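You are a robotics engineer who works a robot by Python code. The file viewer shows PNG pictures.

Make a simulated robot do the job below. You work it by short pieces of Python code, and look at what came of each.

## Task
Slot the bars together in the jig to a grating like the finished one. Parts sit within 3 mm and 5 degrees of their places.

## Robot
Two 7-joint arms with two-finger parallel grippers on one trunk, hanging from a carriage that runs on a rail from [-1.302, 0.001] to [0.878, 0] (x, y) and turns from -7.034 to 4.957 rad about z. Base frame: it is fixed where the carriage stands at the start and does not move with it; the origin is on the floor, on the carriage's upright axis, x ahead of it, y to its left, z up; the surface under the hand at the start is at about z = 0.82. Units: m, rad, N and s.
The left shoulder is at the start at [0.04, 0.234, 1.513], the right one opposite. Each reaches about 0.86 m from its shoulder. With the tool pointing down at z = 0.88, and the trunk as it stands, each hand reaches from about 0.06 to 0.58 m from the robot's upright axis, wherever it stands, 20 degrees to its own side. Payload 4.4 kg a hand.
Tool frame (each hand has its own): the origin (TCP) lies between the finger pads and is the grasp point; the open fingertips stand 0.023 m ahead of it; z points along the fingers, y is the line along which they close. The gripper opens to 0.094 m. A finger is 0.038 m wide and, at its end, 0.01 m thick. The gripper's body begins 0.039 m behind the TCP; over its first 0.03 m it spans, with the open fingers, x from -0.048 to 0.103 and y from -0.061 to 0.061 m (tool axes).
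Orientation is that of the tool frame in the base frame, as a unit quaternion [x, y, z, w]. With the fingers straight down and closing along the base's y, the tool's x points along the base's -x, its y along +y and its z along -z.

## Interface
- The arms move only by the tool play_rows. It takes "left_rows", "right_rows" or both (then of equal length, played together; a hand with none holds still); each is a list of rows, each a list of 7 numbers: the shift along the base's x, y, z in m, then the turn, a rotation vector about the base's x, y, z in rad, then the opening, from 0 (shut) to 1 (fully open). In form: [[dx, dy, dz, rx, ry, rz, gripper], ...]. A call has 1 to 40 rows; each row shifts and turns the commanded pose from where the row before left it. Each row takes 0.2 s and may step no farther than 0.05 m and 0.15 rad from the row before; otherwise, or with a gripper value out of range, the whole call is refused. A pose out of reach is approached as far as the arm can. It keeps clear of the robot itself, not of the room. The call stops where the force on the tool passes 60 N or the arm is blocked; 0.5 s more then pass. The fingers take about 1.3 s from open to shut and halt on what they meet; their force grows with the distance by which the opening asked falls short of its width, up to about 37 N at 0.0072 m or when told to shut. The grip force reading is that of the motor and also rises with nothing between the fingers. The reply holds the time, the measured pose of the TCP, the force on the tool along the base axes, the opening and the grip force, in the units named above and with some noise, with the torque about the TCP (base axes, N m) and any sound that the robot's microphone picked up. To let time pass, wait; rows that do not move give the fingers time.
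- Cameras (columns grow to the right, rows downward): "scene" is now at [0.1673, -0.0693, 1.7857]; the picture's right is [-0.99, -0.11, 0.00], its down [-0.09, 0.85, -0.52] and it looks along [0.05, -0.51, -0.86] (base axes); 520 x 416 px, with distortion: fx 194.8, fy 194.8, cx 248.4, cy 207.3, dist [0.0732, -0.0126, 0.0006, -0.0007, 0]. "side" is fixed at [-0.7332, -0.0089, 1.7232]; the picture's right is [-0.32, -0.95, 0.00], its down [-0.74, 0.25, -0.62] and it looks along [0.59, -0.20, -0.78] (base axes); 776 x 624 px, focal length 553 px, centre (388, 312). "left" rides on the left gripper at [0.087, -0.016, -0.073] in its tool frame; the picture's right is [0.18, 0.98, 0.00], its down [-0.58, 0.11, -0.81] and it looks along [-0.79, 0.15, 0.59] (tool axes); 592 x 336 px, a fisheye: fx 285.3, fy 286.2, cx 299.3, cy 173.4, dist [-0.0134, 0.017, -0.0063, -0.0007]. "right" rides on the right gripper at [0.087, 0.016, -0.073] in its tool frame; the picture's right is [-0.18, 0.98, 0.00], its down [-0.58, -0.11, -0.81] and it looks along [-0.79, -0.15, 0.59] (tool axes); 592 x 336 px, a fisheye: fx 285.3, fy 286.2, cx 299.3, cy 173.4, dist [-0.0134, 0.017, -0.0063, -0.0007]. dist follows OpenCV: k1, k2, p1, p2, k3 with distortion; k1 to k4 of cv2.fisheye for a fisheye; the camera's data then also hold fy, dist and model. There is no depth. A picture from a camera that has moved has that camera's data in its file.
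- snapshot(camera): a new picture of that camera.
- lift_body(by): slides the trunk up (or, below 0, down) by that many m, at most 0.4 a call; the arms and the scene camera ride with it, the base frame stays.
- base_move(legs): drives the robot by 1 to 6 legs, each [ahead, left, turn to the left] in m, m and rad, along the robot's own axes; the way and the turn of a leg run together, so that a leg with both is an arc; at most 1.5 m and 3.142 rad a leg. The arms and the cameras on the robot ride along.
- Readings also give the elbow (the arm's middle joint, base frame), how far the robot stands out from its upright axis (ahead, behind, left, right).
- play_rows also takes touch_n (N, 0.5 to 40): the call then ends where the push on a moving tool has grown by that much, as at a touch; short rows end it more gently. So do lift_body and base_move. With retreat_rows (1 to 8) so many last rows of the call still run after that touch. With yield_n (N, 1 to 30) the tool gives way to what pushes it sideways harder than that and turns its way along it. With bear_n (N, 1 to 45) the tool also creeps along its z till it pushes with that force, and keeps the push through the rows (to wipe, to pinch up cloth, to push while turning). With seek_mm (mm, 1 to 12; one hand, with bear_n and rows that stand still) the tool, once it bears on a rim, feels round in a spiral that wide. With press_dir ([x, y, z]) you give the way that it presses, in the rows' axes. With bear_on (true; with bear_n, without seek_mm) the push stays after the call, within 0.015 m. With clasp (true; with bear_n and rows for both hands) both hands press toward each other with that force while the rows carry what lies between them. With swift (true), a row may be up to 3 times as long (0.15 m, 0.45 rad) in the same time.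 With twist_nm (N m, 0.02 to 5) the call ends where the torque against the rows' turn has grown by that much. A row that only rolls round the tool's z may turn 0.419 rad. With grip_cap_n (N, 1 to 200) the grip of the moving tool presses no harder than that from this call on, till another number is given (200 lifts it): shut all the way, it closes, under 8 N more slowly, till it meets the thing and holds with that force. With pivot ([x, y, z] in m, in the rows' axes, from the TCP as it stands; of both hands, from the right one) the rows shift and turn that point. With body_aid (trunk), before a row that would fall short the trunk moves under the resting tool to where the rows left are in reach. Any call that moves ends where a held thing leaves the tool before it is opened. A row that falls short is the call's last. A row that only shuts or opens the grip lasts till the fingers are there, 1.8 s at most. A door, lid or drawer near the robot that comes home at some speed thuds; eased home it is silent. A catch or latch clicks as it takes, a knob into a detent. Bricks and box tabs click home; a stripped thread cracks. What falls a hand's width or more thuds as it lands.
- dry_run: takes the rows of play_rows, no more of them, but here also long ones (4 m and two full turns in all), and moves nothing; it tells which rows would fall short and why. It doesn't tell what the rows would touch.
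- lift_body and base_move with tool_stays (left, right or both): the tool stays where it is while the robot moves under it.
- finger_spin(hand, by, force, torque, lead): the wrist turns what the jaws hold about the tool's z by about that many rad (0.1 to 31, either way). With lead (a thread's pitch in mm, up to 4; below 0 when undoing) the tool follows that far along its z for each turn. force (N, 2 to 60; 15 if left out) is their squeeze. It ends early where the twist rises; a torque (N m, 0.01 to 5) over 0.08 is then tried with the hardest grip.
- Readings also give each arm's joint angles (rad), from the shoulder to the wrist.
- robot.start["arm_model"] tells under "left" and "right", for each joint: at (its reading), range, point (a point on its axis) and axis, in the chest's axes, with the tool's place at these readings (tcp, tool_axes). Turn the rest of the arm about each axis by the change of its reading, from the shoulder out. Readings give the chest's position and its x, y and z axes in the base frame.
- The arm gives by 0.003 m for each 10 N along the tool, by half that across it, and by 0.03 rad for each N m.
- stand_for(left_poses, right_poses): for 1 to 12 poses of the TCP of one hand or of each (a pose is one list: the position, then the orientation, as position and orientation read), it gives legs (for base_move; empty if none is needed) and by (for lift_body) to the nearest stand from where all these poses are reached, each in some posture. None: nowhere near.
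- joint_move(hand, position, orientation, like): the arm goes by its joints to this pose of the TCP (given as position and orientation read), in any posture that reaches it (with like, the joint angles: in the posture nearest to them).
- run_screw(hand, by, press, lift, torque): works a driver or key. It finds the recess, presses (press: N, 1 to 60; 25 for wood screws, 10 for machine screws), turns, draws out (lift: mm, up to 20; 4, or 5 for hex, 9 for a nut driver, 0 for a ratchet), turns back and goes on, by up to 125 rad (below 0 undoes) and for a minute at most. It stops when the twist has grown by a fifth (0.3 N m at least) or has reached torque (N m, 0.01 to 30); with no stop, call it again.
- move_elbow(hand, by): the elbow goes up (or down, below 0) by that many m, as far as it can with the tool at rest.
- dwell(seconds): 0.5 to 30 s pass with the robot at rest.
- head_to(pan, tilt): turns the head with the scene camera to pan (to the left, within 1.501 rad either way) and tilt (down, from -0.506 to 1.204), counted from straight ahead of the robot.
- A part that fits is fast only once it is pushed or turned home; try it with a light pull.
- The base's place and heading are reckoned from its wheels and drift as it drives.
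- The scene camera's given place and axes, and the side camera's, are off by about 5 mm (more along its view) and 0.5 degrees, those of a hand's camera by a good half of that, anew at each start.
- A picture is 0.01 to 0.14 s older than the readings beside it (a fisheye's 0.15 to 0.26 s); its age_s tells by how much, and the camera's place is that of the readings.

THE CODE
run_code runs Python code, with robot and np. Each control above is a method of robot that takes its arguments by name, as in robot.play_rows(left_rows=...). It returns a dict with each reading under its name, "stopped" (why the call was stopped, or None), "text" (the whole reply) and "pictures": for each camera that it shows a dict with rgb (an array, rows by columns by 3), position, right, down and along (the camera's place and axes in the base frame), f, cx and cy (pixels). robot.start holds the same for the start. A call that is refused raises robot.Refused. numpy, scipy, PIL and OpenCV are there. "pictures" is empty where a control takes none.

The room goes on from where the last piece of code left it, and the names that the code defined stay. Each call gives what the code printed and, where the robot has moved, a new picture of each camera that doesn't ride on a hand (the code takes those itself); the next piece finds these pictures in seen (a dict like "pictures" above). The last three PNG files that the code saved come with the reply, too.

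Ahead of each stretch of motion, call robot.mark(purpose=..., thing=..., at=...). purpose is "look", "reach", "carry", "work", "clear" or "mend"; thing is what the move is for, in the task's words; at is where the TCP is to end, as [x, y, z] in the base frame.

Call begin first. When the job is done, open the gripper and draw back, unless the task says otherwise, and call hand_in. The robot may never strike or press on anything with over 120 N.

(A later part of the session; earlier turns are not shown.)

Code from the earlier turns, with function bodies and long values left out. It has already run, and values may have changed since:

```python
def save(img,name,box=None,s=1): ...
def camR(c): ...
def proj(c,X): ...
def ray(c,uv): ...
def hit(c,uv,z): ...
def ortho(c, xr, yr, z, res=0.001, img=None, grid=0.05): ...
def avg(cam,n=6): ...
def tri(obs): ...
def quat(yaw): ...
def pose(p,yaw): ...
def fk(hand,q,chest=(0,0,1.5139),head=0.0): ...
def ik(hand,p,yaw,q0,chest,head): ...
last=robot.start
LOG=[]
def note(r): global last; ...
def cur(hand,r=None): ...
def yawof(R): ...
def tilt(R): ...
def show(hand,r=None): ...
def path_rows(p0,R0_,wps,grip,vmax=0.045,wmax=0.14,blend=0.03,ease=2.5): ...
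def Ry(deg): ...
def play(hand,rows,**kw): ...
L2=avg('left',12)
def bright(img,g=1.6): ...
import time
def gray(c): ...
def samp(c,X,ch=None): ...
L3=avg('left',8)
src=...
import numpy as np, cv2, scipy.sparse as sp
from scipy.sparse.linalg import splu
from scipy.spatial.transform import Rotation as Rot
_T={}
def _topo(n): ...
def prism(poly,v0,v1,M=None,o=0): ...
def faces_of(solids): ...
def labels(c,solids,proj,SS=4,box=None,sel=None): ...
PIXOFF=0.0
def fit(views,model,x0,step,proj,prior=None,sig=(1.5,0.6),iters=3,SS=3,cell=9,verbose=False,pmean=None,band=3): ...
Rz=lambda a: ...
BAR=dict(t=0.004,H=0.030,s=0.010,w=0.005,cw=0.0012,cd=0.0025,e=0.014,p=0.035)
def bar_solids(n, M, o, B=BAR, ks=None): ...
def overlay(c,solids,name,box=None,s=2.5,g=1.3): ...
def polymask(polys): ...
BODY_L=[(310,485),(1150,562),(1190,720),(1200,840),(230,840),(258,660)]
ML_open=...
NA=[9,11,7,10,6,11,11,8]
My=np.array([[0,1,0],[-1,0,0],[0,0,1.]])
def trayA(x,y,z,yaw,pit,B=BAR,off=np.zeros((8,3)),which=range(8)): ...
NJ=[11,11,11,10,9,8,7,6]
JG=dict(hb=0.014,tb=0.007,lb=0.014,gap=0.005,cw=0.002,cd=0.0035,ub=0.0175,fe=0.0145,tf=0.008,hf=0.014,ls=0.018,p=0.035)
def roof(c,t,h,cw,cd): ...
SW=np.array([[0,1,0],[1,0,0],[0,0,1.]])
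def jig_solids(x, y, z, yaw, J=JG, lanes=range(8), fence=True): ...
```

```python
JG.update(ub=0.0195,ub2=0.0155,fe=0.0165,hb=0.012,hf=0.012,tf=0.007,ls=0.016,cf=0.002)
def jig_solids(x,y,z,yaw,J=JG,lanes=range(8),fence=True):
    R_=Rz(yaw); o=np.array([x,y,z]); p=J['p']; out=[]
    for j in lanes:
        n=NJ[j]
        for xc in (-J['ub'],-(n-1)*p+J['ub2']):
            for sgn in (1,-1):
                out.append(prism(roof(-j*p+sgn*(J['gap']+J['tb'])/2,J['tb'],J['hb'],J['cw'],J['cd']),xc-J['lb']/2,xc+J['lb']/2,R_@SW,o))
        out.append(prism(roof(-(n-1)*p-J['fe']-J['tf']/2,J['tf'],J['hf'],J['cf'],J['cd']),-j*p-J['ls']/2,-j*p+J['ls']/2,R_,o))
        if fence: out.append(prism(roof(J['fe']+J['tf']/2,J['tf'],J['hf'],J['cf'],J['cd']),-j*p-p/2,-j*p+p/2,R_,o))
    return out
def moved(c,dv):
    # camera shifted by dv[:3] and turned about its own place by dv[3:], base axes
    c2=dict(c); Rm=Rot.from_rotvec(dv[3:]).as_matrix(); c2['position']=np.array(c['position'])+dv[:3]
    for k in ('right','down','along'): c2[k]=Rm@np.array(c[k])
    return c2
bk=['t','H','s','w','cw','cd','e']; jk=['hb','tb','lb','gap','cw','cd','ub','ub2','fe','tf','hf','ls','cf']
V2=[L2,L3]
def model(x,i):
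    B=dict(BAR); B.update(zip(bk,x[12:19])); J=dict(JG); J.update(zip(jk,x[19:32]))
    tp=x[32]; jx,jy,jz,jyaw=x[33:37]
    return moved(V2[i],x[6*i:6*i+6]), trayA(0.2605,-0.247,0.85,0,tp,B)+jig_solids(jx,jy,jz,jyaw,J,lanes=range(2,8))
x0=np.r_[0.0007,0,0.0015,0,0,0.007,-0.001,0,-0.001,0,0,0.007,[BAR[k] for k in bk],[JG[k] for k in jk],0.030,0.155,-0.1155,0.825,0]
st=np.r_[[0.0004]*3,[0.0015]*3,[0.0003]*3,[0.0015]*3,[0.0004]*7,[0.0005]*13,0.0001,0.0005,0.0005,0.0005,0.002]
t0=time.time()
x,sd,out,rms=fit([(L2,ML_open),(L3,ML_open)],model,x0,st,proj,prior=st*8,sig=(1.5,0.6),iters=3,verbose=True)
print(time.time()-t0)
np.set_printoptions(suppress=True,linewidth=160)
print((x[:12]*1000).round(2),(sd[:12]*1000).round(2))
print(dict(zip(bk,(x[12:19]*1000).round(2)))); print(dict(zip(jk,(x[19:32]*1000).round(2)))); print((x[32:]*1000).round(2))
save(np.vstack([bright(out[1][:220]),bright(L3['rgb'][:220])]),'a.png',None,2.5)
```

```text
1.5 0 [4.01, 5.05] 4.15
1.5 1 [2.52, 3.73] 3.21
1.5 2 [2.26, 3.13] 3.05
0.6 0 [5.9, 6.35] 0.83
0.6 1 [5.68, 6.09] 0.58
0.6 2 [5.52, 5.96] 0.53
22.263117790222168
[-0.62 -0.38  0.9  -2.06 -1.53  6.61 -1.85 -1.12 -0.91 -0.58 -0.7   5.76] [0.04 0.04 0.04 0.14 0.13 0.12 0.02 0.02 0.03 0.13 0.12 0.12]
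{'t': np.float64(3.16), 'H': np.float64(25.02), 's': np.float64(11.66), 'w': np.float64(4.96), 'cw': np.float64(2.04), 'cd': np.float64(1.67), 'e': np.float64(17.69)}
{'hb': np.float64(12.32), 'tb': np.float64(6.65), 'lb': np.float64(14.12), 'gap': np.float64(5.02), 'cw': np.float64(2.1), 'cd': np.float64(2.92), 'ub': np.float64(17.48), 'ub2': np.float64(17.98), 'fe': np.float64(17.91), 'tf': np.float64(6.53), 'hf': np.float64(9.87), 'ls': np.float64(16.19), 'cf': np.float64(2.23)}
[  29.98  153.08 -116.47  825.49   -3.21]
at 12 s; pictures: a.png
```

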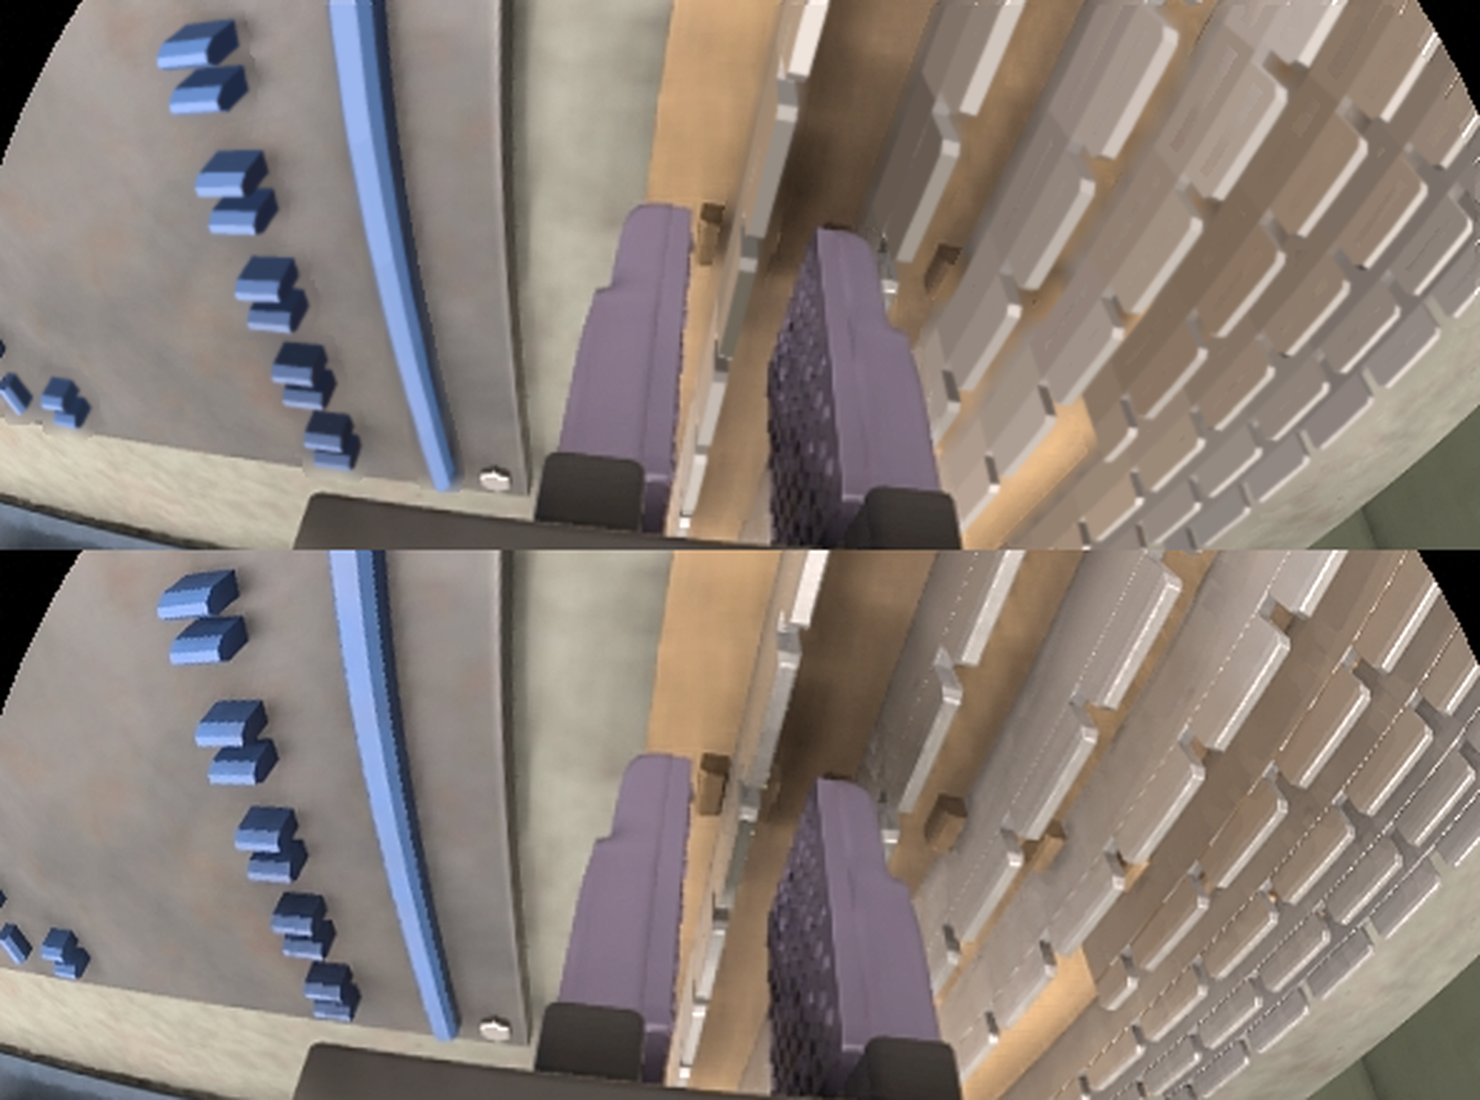

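```python
x,sd,out,rms=fit([(L2,ML_open),(L3,ML_open)],model,x,st,proj,prior=st*8,sig=(0.6,),iters=8,SS=4,verbose=True)
print((x[:12]*1000).round(2),(sd[:12]*1000).round(2))
pr=lambda k,v: print({a:round(float(b)*1000,2) for a,b in zip(k,v)})
pr(bk,x[12:19]); pr(jk,x[19:32]); print((x[32:]*1000).round(2))
xA=x.copy()
c,sol=model(x,1); overlay(c,sol,'a.png',(285,0,485,150),6,1.5)
c,sol=model(x,0); overlay(c,sol,'b.png',(330,0,490,130),7,1.6)
```

```text
0.6 0 [5.36, 5.93] 0.9
0.6 1 [5.35, 5.85] 0.88
0.6 2 [5.34, 5.8] 0.69
0.6 3 [5.31, 5.78] 0.95
0.6 4 [5.3, 5.75] 1.07
0.6 5 [5.3, 5.74] 1.18
0.6 6 [5.31, 5.71] 1.19
0.6 7 [5.3, 5.69] 1.19
[-1.02 -0.93  0.31 -1.73 -2.94  7.88 -1.94 -1.63 -1.38  0.03 -1.96  6.51] [0.04 0.05 0.05 0.17 0.15 0.13 0.02 0.03 0.03 0.14 0.13 0.11]
{'t': 3.2, 'H': 20.83, 's': 11.12, 'w': 4.86, 'cw': 1.97, 'cd': 1.69, 'e': 17.43}
{'hb': 12.32, 'tb': 6.68, 'lb': 14.19, 'gap': 4.97, 'cw': 2.1, 'cd': 2.91, 'ub': 17.69, 'ub2': 18.13, 'fe': 17.58, 'tf': 6.62, 'hf': 9.87, 'ls': 16.38, 'cf': 2.24}
[  29.92  153.4  -116.98  824.8    -2.89]
at 12 s; pictures: a.png, b.png
```

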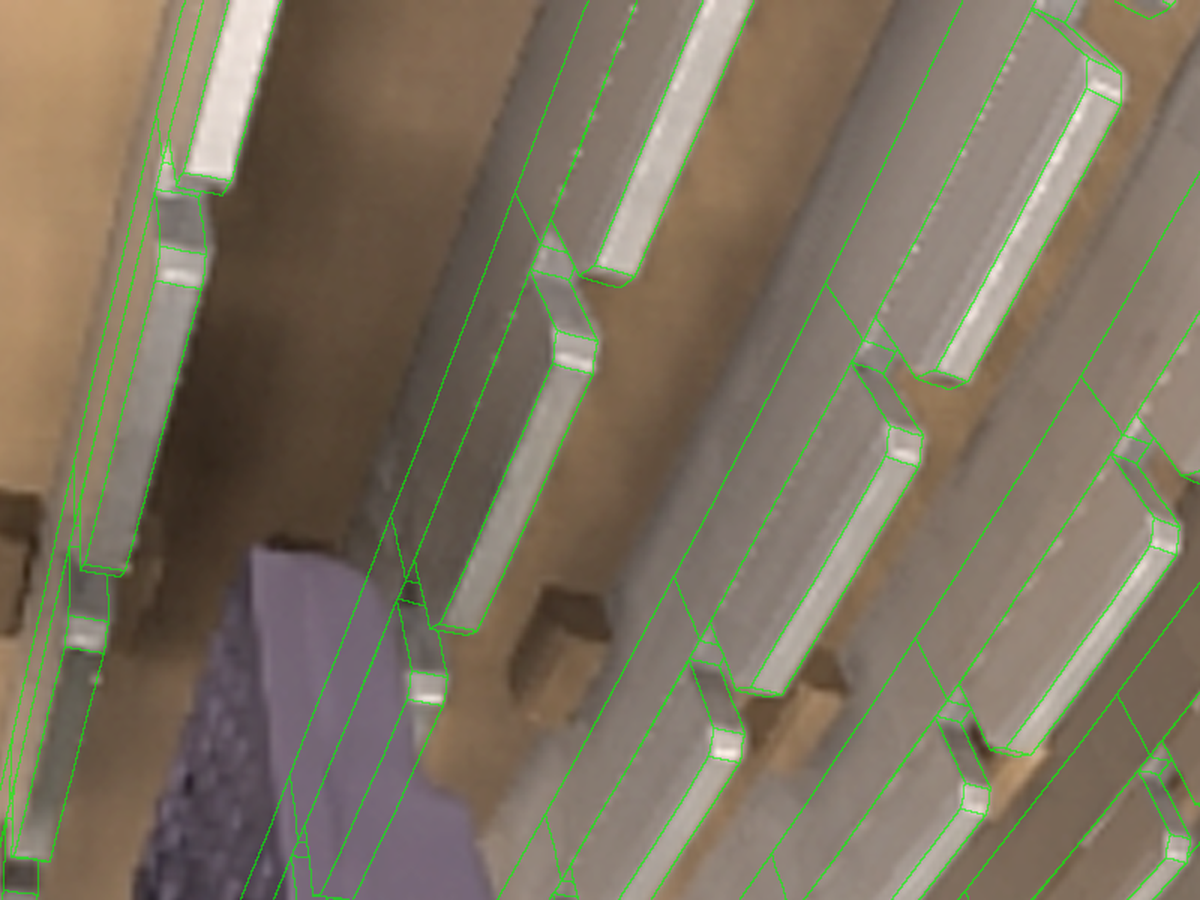

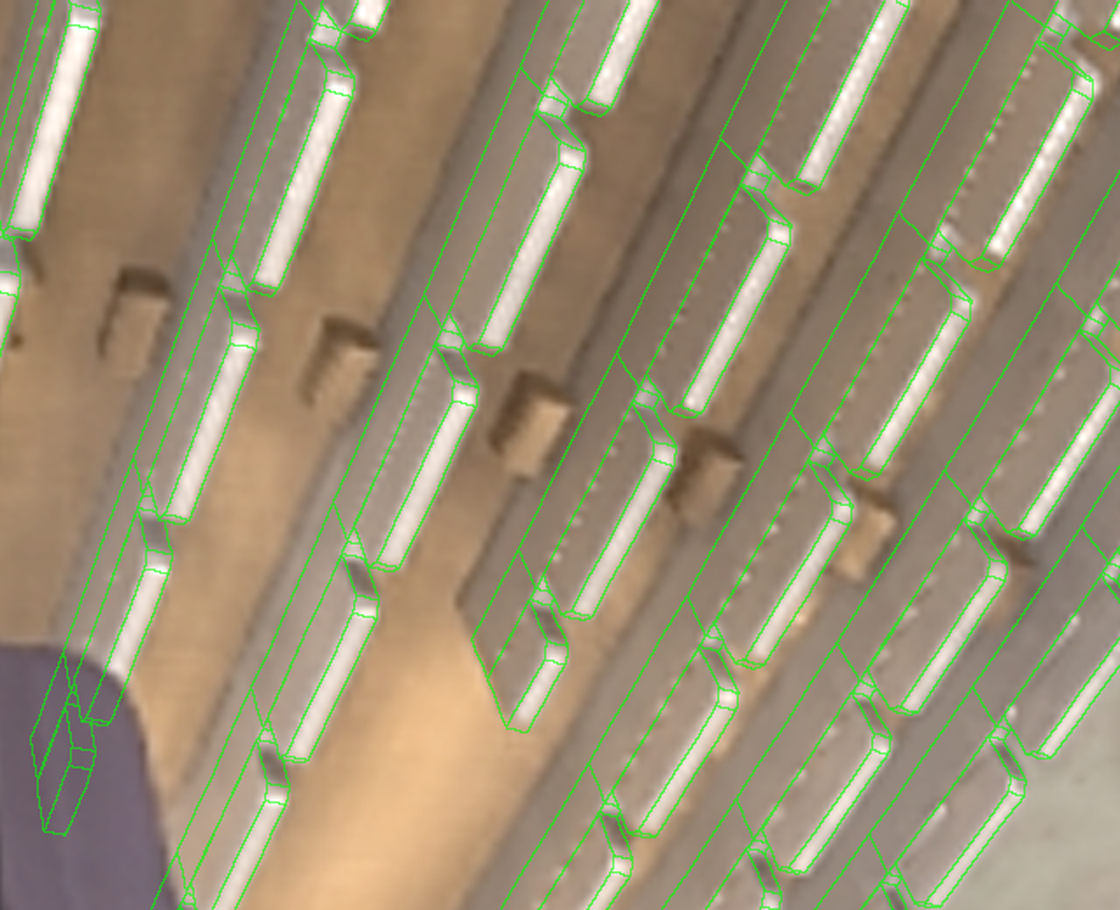

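```python
BAR.update(t=0.0033,H=0.030,s=0.011,w=0.0048,cw=0.002,cd=0.0017,e=0.0175)
JG.update(dict(zip(jk,xA[19:32])))
def fine(hand,r=None,c=None):
    r=r or last
    return cur(hand,r)
CMD={'left':(np.array([0.2603,-0.2458,0.8876]),Rot.from_rotvec(np.radians([-0.24,-0.24,0]))*Ry(89.78))}
def play(hand,rows,quiet=False,**kw):
    r=note(robot.play_rows(**{hand+'_rows':rows},**kw))
    if not quiet: show(hand)
    if hand in CMD and not r['stopped']:
        p,R=CMD[hand]
        for w in rows: p=p+np.array(w[:3]); R=Rot.from_rotvec(w[3:6])*R
        CMD[hand]=(p,R); pm,Rm=cur(hand)
        if not quiet: print('   meas-cmd mm',((pm-p)*1000).round(1),'deg',np.degrees((Rm*R.inv()).as_rotvec()).round(2))
    else: CMD[hand]=cur(hand)
    return r
p,R=cur('left')
robot.mark(purpose='reach',thing='9-slot lower bar',at=[0.262,-0.247,0.857])
rows=path_rows(p,R,[((0.2621,-0.2465,0.857),Ry(89.8))],0.2,vmax=0.015)
rows+=[[0,0,0,0,0,0,0.0]]
r=play('left',rows)
L4=avg('left',8)
save(bright(L4['rgb'],1.3),'a.png',None,2.5)
```

```text
left t 13.9 [ 0.2634 -0.2482  0.8584] yaw 89.59 tilt [0.24 0.24] F [-1.4, -1.3, -0.1] M [0.0, 0.05, 0.12] open 0.0041 grip 37.4 stop None
   meas-cmd mm [ 0.6 -1.9  0.4] deg [0.24 0.24 0.02]
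at 14 s; pictures: scene, side, a.png
```

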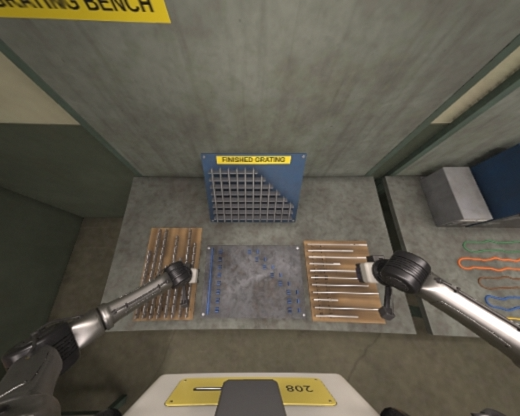

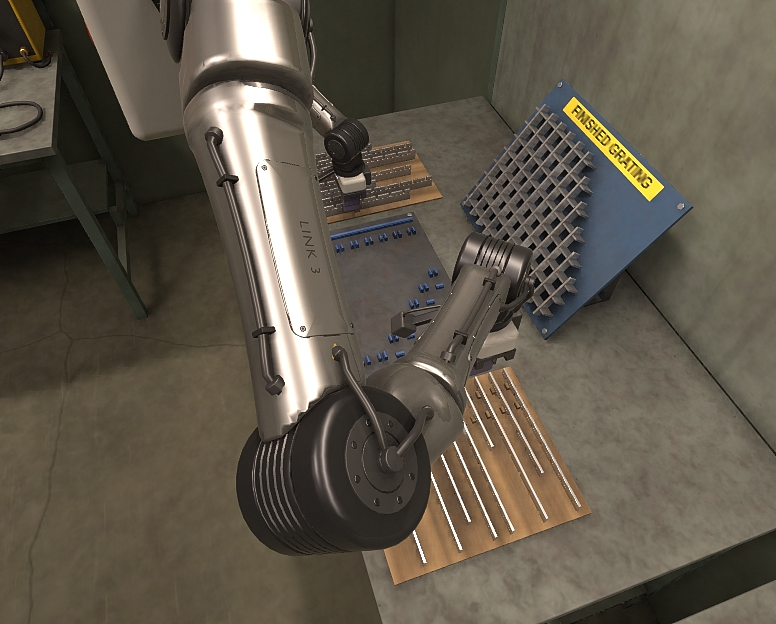

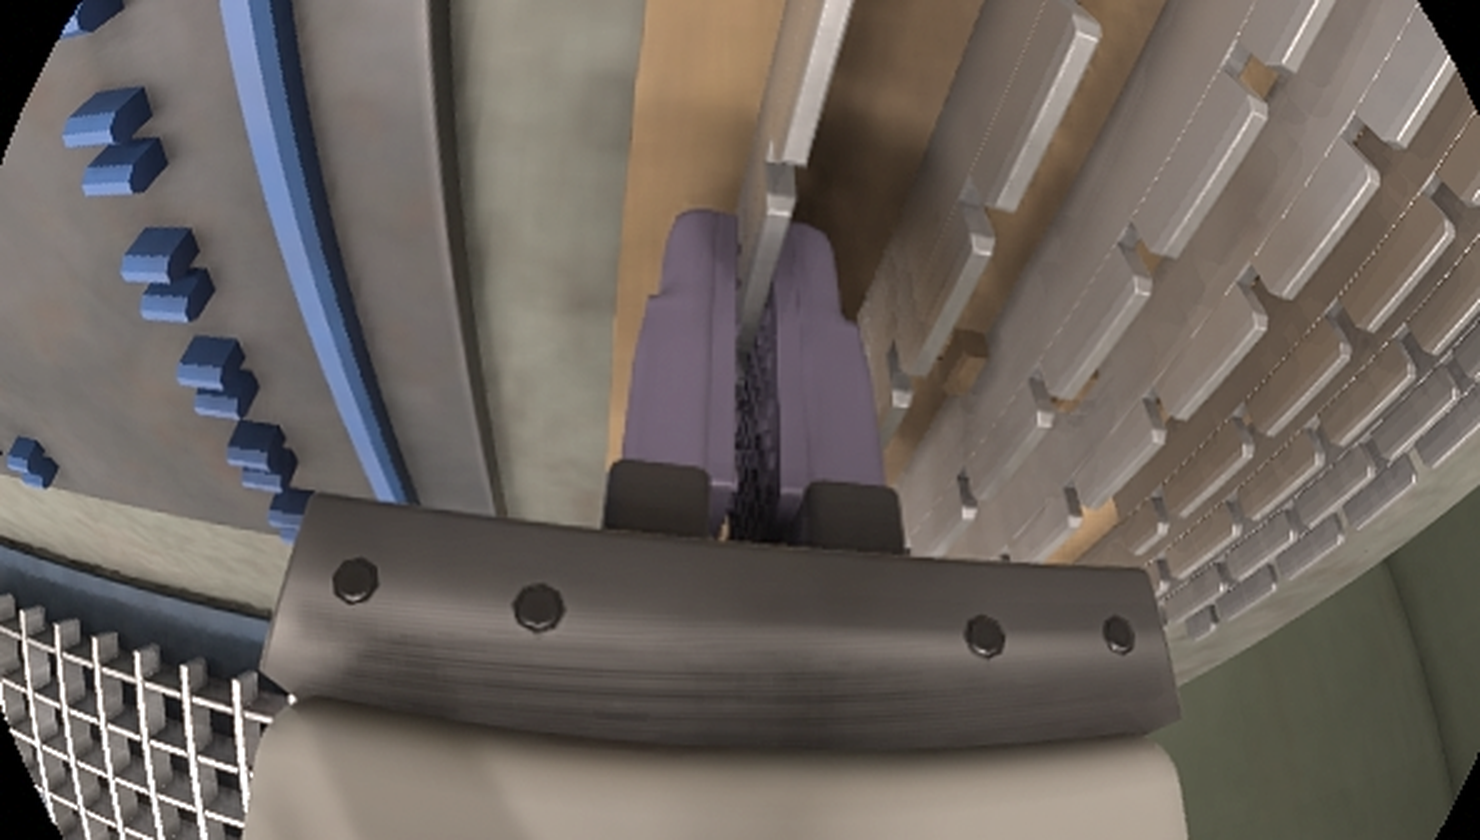

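```python
r4=last
p,R=CMD['left']
tgt=np.array([0.0145,-0.256,0.886])
robot.mark(purpose='carry',thing='9-slot lower bar',at=[0.0145,-0.256,0.863])
rows=path_rows(p,R,[(p+[0,0,0.065],Ry(89.6)),(tgt+[0,0,0.037],Ry(-0.4)),(tgt,Ry(-0.4))],0.0,blend=0.025)
print(len(rows),robot.dry_run(left_rows=rows)['text'])
r=play('left',rows); r5=last
L5=avg('left',8)
save(bright(L5['rgb'],1.3),'a.png',None,2.5)
```

```text
15 every row is in reach
left t 17.3 [ 0.0133 -0.2559  0.8848] yaw -0.23 tilt [0. 0.] F [0.3, 0.4, -2.9] M [-0.01, 0.05, -0.01] open 0.0041 grip 36.9 stop None
   meas-cmd mm [-1.2  0.1 -1.2] deg [-0.    0.    0.17]
at 17 s; pictures: scene, side, a.png
```

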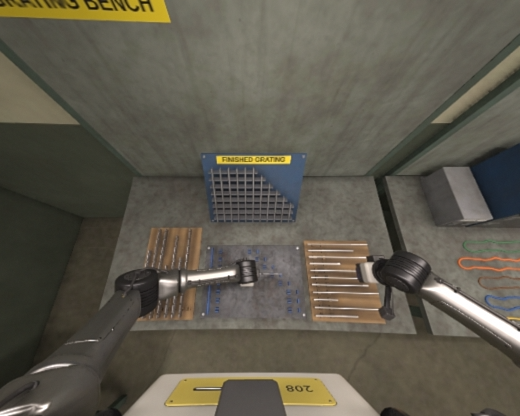

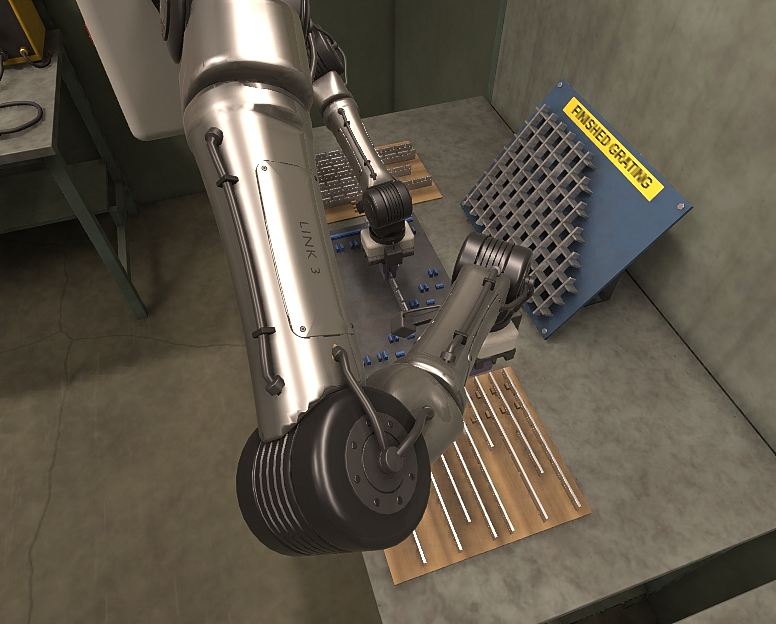

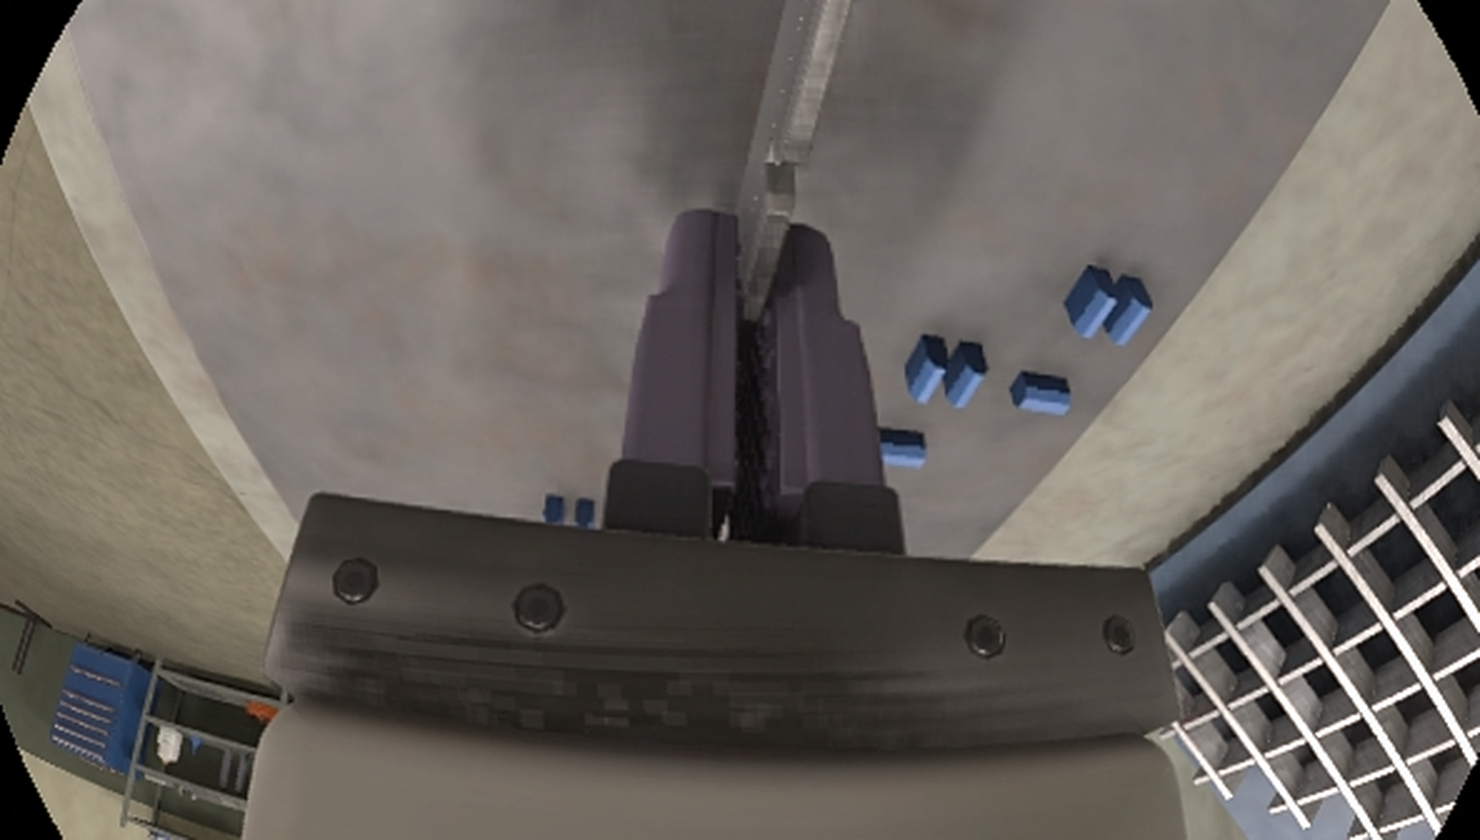

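```python
rs={'L2':LOG[3],'L3':LOG[4],'L4':r4,'L5':r5}
for k,r_ in list(rs.items())+[('L1',LOG[2])]:
    c=globals()[k]; p,R=cur('left',r_)
    print(k,r_['t'],(R.inv().apply(np.array(c['position'])-p)*1000).round(2),np.degrees((R.inv()*Rot.from_matrix(camR(c).T)).as_rotvec()).round(3))
for i in range(4):
    s=robot.snapshot(camera='left'); c=s['pictures']['left']; print(c['position'],c['right'],c['along'],s.get('left_position'),s.get('left_orientation'))
print(s.keys())
```

```text
L2 10.5 [ 88.59 -16.13 -72.76] [-44.701 -36.985  73.179]
L3 11.8 [ 87.29 -14.79 -73.13] [-44.604 -36.958  73.217]
L4 13.9 [ 87.69 -17.63 -72.56] [-44.622 -36.932  73.06 ]
L5 17.3 [ 88.03 -16.85 -72.1 ] [-44.722 -36.992  73.186]
L1 7.9 [ 87.33 -15.95 -73.95] [-44.499 -36.946  73.068]
[ 0.1014 -0.2394  0.9569] [ 0.1796 -0.9838  0.0021] [-0.7934 -0.146  -0.591 ] None None
[ 0.1014 -0.2394  0.9569] [ 0.1796 -0.9838  0.0021] [-0.7934 -0.146  -0.591 ] None None
[ 0.1014 -0.2394  0.9569] [ 0.1796 -0.9838  0.0021] [-0.7934 -0.146  -0.591 ] None None
[ 0.1014 -0.2394  0.9569] [ 0.1796 -0.9838  0.0021] [-0.7934 -0.146  -0.591 ] None None
dict_keys(['stopped', 'text', 'taken', 'pictures'])
at 17 s; pictures: none, as the robot has not moved
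```

```python
ML_shut=polymask([BODY_L,[(675,205),(830,222),(845,315),(865,320),(890,480),(910,490),(910,555),(598,530),(603,460),(618,450),(645,290),(660,285)]])
HELD_L=polymask([BODY_L,[(675,205),(738,210),(738,540),(598,530),(603,460),(618,450),(645,290),(660,285)],[(792,222),(830,222),(845,315),(865,320),(890,480),(910,490),(910,555),(735,545),(735,315),(770,315)]])
# nominal camera in the tool frame
TC={'left':(np.array([0.0877,-0.0163,-0.0728]),Rot.from_rotvec(np.radians([-44.63,-36.96,73.14])))}
def tool_of(c,hand):
    Rc=Rot.from_matrix(camR(c).T); R=Rc*TC[hand][1].inv(); return np.array(c['position'])-R.apply(TC[hand][0]),R
def cam_of(c,hand,p,R,mount=np.zeros(6)):
    c2=dict(c); Rc=(R*Rot.from_rotvec(mount[3:])*TC[hand][1]).as_matrix()
    c2['position']=p+R.apply(TC[hand][0]+mount[:3]); c2['right'],c2['down'],c2['along']=Rc.T; return c2
def scaled(D,s): return {k:v*s for k,v in D.items()}
def held_low(n,p,R,h,B):
    # h: along (middle of the bar in tool x), top (tool z), pitch, side, yaw, roll
    M=R.as_matrix()@Rot.from_rotvec([h[5],h[2],h[4]]).as_matrix()@np.diag([-1,1,-1.])
    o=p+R.apply([h[0],h[3],h[1]])-M@np.array([(n-1)/2*B['p'],0,0])
    return bar_solids(n,M,o,B,ks=[k for k in range(n+1) if -2.6<k-(n-1)/2-0.5<0.1])
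VV=[L2,L3,L4,L5]; TT=[tool_of(c,'left') for c in VV]
for t_,k in zip(TT,['L2','L3','L4','L5']): print(t_[0].round(4),np.degrees(yawof(t_[1])).round(2),np.degrees(tilt(t_[1])).round(2),rs[k]['left_position'])
def model(x,i):
    m=x[:6]; s=1+x[6]; B=scaled(BAR,s); J=scaled(JG,s); dv=x[19+6*i:25+6*i]
    p=TT[i][0]+dv[:3]; R=Rot.from_rotvec(dv[3:])*TT[i][1]
    sol=jig_solids(*x[7:11],J,lanes=range(1,8))
    if i<3: sol+=trayA(*x[11:15],x[15],B,which=range(8) if i<2 else range(1,8))
    if i>=2: sol+=held_low(9,p,R,[x[16],x[17],x[18],0,0,0],B)
    return cam_of(VV[i],'left',p,R,m),sol
x0=np.r_[np.zeros(6),0, 0.1545,-0.1155,0.8255,-0.009, 0.2615,-0.246,0.851,-0.007,0.03, 0.002,0.008,0,np.zeros(24)]
c,sol=model(x0,3); overlay(c,sol,'a.png',(200,0,480,230),4.5)
c,sol=model(x0,2); overlay(c,sol,'b.png',(0,0,592,230),2.5)
```

```text
[ 0.2619 -0.2359  0.9905] 89.88 [0.19 0.19 0.  ] [0.2617, -0.2367, 0.9904]
[ 0.261  -0.2464  0.8869] 89.93 [-0.21 -0.26  0.  ] [0.2596, -0.246, 0.8866]
[ 0.2622 -0.2482  0.8581] 89.67 [0.25 0.27 0.  ] [0.2634, -0.2482, 0.8584]
[ 0.0135 -0.2554  0.8842] -0.27 [-0.07  0.07  0.  ] [0.0133, -0.2559, 0.8848]
at 17 s; pictures: a.png, b.png
```

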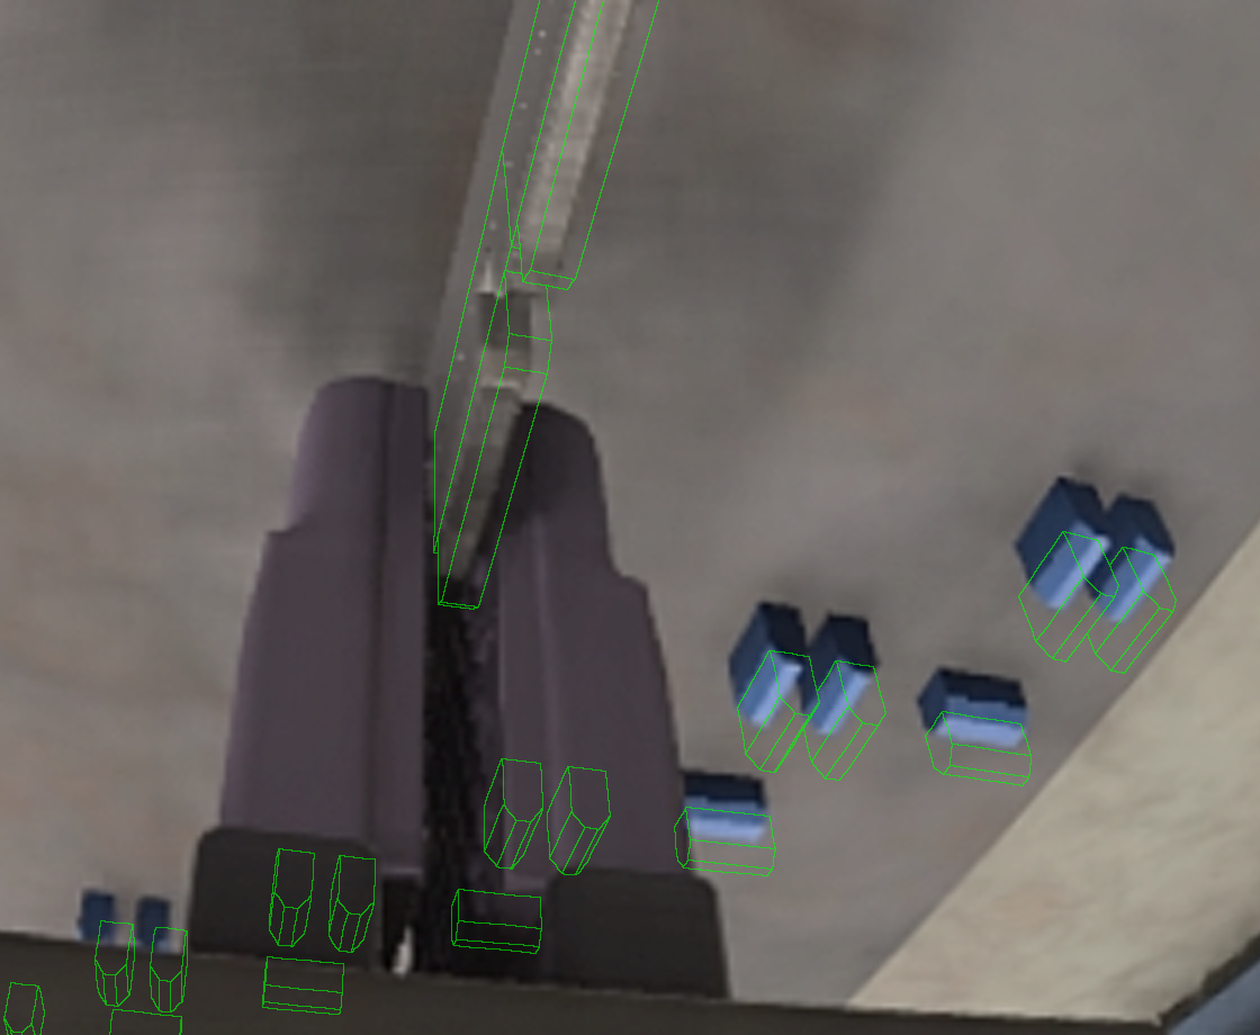

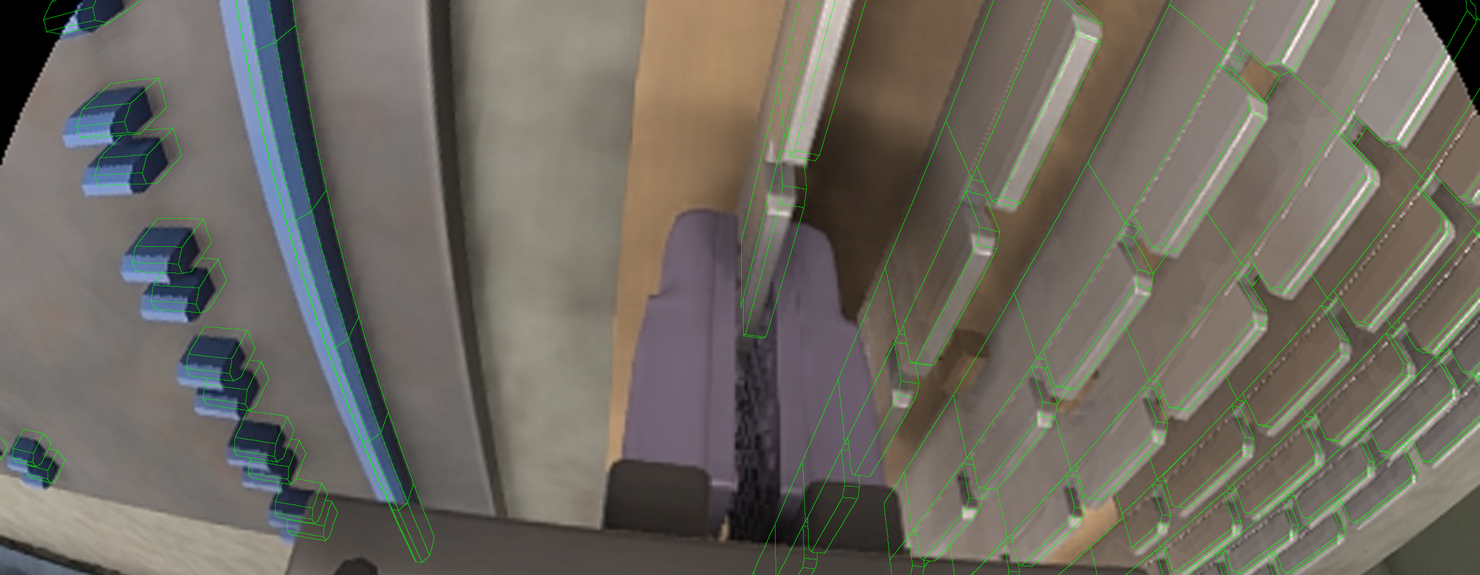

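```python
x1=x0.copy(); x1[19+18:19+21]=[-0.0085,0.0005,0]; x1[1]=0.001; x1[16]=0.0012
st=np.r_[[0.0003]*3,[0.0015]*3,0.002,[0.0004]*3,0.0015,[0.0003]*3,0.0015,0.0001,0.0002,0.0002,0.004,np.tile([0.0003]*3+[0.0015]*3,4)]
prior=np.r_[[0.003]*3,[0.006]*3,0.02,[0.01]*3,0.02,[0.01]*3,0.02,0.002,0.005,0.005,0.006,np.tile([0.0006]*3+[0.0012]*3,4)]
views=[(L2,ML_open),(L3,ML_open),(L4,HELD_L),(L5,HELD_L)]
t0=time.time()
x,sd,out,rms=fit(views,model,x1,st,proj,prior=prior,pmean=x0,sig=(2.0,1.2,0.6),iters=4,verbose=True)
print(time.time()-t0)
def rep(x,sd):
    for nm,a,b in [('mount',0,6),('scale',6,7),('jig',7,11),('tray',11,16),('held',16,19)]+[('view',19+6*i,25+6*i) for i in range((len(x)-19)//6)]:
        print(nm,(x[a:b]*1000).round(2),'+-',(sd[a:b]*1000).round(2))
rep(x,sd); xB=x.copy()
c,sol=model(x,3); overlay(c,sol,'a.png',(200,0,480,230),4)
```

```text
2.0 0 [2.93, 3.51, 6.17, 7.53] 9.56
2.0 1 [2.47, 3.06, 5.41, 7.15] 5.27
2.0 2 [1.79, 2.64, 4.5, 6.53] 4.23
2.0 3 [1.74, 2.5, 4.2, 5.98] 3.4
1.2 0 [2.97, 3.58, 6.03, 7.78] 1.88
1.2 1 [2.93, 3.53, 5.89, 7.4] 1.66
1.2 2 [2.92, 3.53, 5.73, 7.2] 2.0
1.2 3 [2.92, 3.52, 5.45, 7.0] 1.3
0.6 0 [5.63, 6.2, 7.79, 9.73] 1.18
0.6 1 [5.6, 6.06, 7.37, 9.66] 1.42
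0.6 2 [5.58, 6.03, 7.25, 9.44] 0.74
0.6 3 [5.59, 6.03, 7.15, 8.91] 0.81
89.76998162269592
mount [-1.41  1.16 -0.58 -1.5   0.79  0.58] +- [0.1  0.03 0.11 0.1  0.11 0.11]
scale [1.21] +- [0.15]
jig [ 155.34 -115.31  825.78   -9.71] +- [0.05 0.05 0.05 0.18]
tray [ 261.79 -245.97  851.17   -6.77   29.95] +- [0.05 0.05 0.05 0.18 0.01]
held [-1.93  8.32  0.06] +- [0.09 0.16 3.19]
view [-0.01  1.54  1.31 -3.1  -1.67  1.63] +- [0.06 0.11 0.12 0.2  0.13 0.18]
view [-1.15  0.86 -0.59 -0.01 -0.3   0.53] +- [0.05 0.1  0.12 0.17 0.14 0.18]
view [ 0.82  1.22 -3.2   1.24  0.17 -0.38] +- [0.05 0.1  0.12 0.2  0.15 0.2 ]
view [-3.75 -0.72  3.34 -3.13  2.42 -1.76] +- [0.17 0.13 0.18 0.73 0.71 0.65]
at 17 s; pictures: a.png
```

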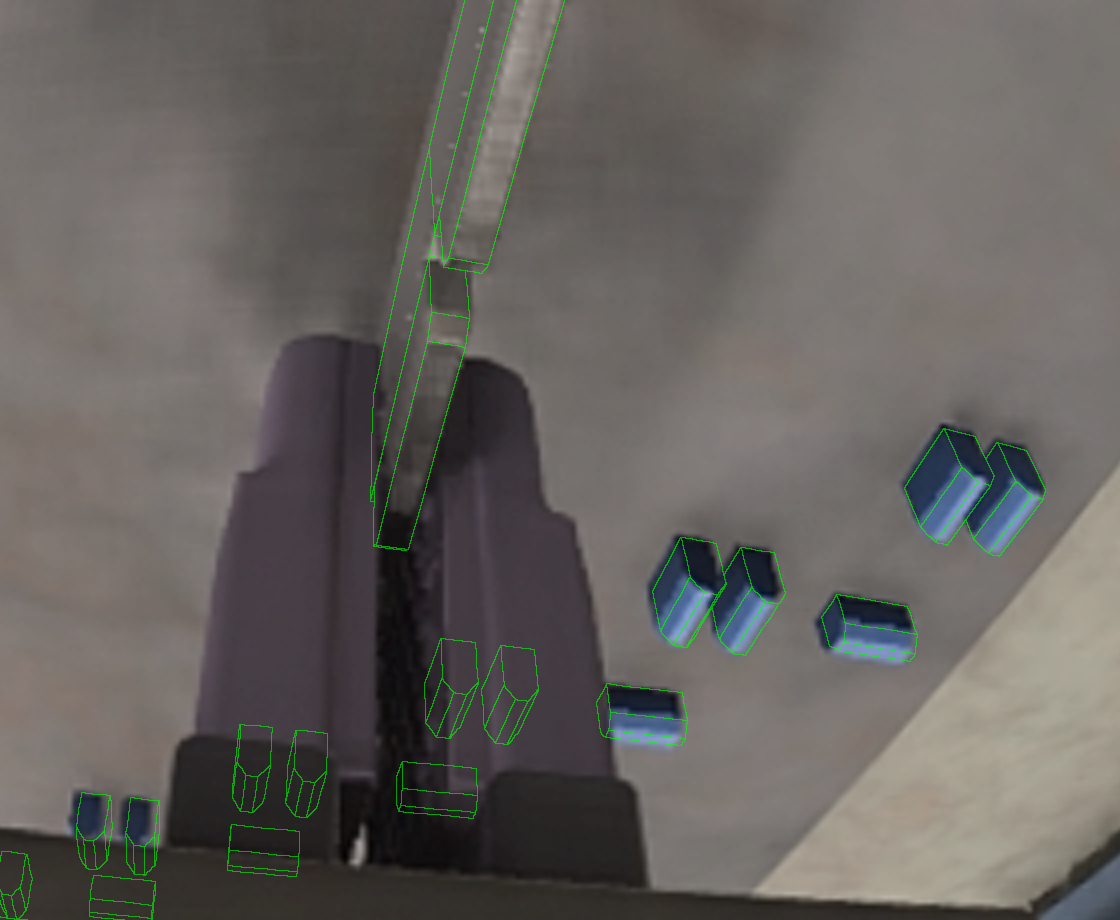

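```python
old=src[src.index("                J=np.zeros((n,3,Pn)); act=[]"):src.index("                rms.append(")]
new='''                base=np.concatenate(sol); act=np.where(step>0)[0]
                ui=np.round(uv).astype(int); inn=(ui[:,0]>=0)&(ui[:,0]<Ww)&(ui[:,1]>=0)&(ui[:,1]<Hh)
                inn[inn]=mask[ui[inn,1],ui[inn,0]]
                Gm=np.zeros((inn.sum()*2,len(act)))
                for jj,j in enumerate(act):
                    e=np.zeros(Pn); e[j]=step[j]*0.1; cp,sp_=model(x+e,vi)
                    Gm[:,jj]=((proj(cp,np.concatenate(sp_))-uv)[inn]).ravel()*10
                U_,S_,Vt=np.linalg.svd(Gm,full_matrices=False); Jw=[]; Tm=[]
                for k in range(len(S_)):
                    mv=np.linalg.norm((U_[:,k]*S_[k]).reshape(-1,2),axis=1); mv=np.sqrt((mv**4).sum()/max((mv**2).sum(),1e-30))
                    if mv<2e-3: continue
                    a=min(max(0.5,0.6*sg)/mv,25); e=np.zeros(Pn); e[act]=Vt[k]*step[act]*a
                    cp,sp_=model(x+e,vi); cm,sm=model(x-e,vi)
                    Jw.append((draw(labels(cp,sp_,proj,SS,box,sel)[0])-draw(labels(cm,sm,proj,SS,box,sel)[0]))[py,px]/(2*a)); Tm.append(Vt[k]/step[act])
                Jw=np.stack(Jw,-1).astype(float); Tm=np.array(Tm)
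                for ch in range(3):
                    Jc=Jw[:,ch]; Jp=Jc-A@lu.solve(AW.T@Jc)
                    wv=W/(s**2*12); H[np.ix_(act,act)]+=Tm.T@(Jc.T@(Jp*wv[:,None]))@Tm; g[act]+=Tm.T@(Jc.T@(res[:,ch]*wv))
'''
src2=src.replace(old,new).replace("dx*=min(1.3,6/max(m,1e-9))","dx*=min(1.15,15/max(m,1e-9))").replace("return x,np.sqrt(np.diag(np.linalg.inv(Hf))),out,rms","out['H']=H\n    return x,np.sqrt(np.diag(np.linalg.inv(Hf))),out,rms")
exec(src2)
JIG0=xB[7:11].copy(); TRAY0=xB[11:16].copy()
def pnp(c,mask,sol,x0=np.zeros(6),sig=(1.5,0.6),iters=4,prior=None,verbose=False):
    st=np.r_[[0.0003]*3,[0.002]*3]
    return fit([(c,mask)],lambda x,i:(moved(c,x),sol),x0,st,proj,prior=st*30 if prior is None else prior,pmean=np.zeros(6),sig=sig,iters=iters,verbose=verbose)
jig=jig_solids(*JIG0,JG)
PN={}
for k,c,m in [('L2',L2,ML_open),('L3',L3,ML_open),('L4',L4,ML_shut),('L5',L5,ML_shut)]:
    t0=time.time()
    x,sd,out,rms=pnp(c,m,jig,np.r_[-0.006,0,0.001,0,0,0] if k=='L5' else np.r_[0.001,0,0,0,0,0]); PN[k,'jig']=(x,out['H'])
    print(k,'jig ',(x*1000).round(2),(sd*1000).round(2),rms,round(time.time()-t0))
    if k!='L5':
        x,sd,out,rms=pnp(c,m,trayA(*TRAY0,BAR,which=range(1,8))); PN[k,'tray']=(x,out['H'])
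        print(k,'tray',(x*1000).round(2),(sd*1000).round(2),rms,round(time.time()-t0))
```

```text
L2 jig  [ 0.65  0.06  0.96 -2.3  -2.82  0.5 ] [0.17 0.32 0.43 1.47 0.73 0.46] [5.16] 1
L2 tray [ 2.02 -2.78  2.25  8.09 16.81  4.98] [0.24 0.31 0.3  1.1  1.24 0.53] [8.71] 5
L3 jig  [-0.21 -0.5  -0.07  1.01 -2.3  -0.03] [0.09 0.08 0.13 0.56 0.53 0.35] [4.32] 2
L3 tray [-0.04 -0.49 -0.02  0.49 -1.86 -0.42] [0.04 0.08 0.08 0.33 0.37 0.31] [6.43] 6
L4 jig  [ -6.24   1.73  -3.08 -23.12 -32.36  15.52] [0.15 0.14 0.21 1.01 1.08 0.71] [9.56] 1
L4 tray [ 1.97 -0.32 -2.45  1.99 -1.15 -0.9 ] [0.03 0.07 0.07 0.37 0.35 0.34] [7.11] 5
L5 jig  [-10.97  -0.9    7.75  18.13 -27.12  23.17] [0.77 1.06 1.09 5.06 4.97 3.95] [11.61] 3
at 17 s; pictures: none, as the robot has not moved
```

```python
x,sd,out,rms=pnp(L5,ML_shut,jig,np.r_[-0.006,0,0.001,0,0,0],sig=(2.5,1.2,0.6),iters=8,verbose=True,prior=np.r_[[0.01]*3,[0.004]*3]); print((x*1000).round(2),(sd*1000).round(2))
overlay(moved(L5,x),jig,'a.png',(200,90,480,230),5)
x,sd,out,rms=pnp(L4,ML_shut,jig,np.r_[0.002,0,-0.0025,0,0,0],sig=(1.2,0.6),iters=6,verbose=True); print((x*1000).round(2),(sd*1000).round(2))
overlay(moved(L4,x),jig,'b.png',(0,0,200,220),4)
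x,sd,out,rms=pnp(L2,ML_open,trayA(*TRAY0,BAR,which=range(8)),np.r_[0.0006,0,0.001,-0.002,-0.003,0],sig=(0.8,0.6),iters=6,verbose=True); print((x*1000).round(2),(sd*1000).round(2))
```

```text
2.5 0 [6.06] 2.2
2.5 1 [4.91] 3.94
2.5 2 [3.19] 2.76
2.5 3 [1.53] 4.83
2.5 4 [0.86] 1.35
2.5 5 [0.86] 0.65
2.5 6 [0.86] 0.58
2.5 7 [0.85] 0.15
1.2 0 [2.23] 1.36
1.2 1 [2.19] 0.19
1.2 2 [2.19] 0.34
1.2 3 [2.18] 0.17
1.2 4 [2.18] 0.29
1.2 5 [2.18] 0.32
1.2 6 [2.18] 0.24
1.2 7 [2.18] 0.16
0.6 0 [4.38] 0.4
0.6 1 [4.38] 0.29
0.6 2 [4.4] 0.16
0.6 3 [4.38] 0.18
0.6 4 [4.41] 0.22
0.6 5 [4.33] 0.16
0.6 6 [4.37] 0.16
0.6 7 [4.34] 0.26
[-6.37 -3.61  3.14 -2.36 -0.17 -3.23] [0.2  0.3  0.28 1.34 1.28 1.13]
1.2 0 [4.83] 1.54
1.2 1 [3.94] 1.1
1.2 2 [3.7] 1.34
1.2 3 [3.4] 1.28
1.2 4 [3.35] 0.74
1.2 5 [3.27] 0.25
0.6 0 [6.21] 0.35
0.6 1 [6.14] 0.12
0.6 2 [6.13] 0.09
[ 3.78 -0.58 -1.61  7.07  1.07 -6.63] [0.09 0.08 0.13 0.55 0.66 0.46]
0.8 0 [6.79] 1.09
0.8 1 [4.56] 0.63
0.8 2 [4.54] 0.3
0.8 3 [4.53] 0.18
0.8 4 [4.54] 0.31
0.8 5 [4.54] 0.16
0.6 0 [5.68] 0.15
0.6 1 [5.66] 0.2
0.6 2 [5.67] 0.32
0.6 3 [5.69] 0.22
0.6 4 [5.69] 0.08
[ 0.47 -0.44  1.37 -0.32 -4.93  2.41] [0.11 0.14 0.13 0.46 0.53 0.29]
at 17 s; pictures: a.png, b.png
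```

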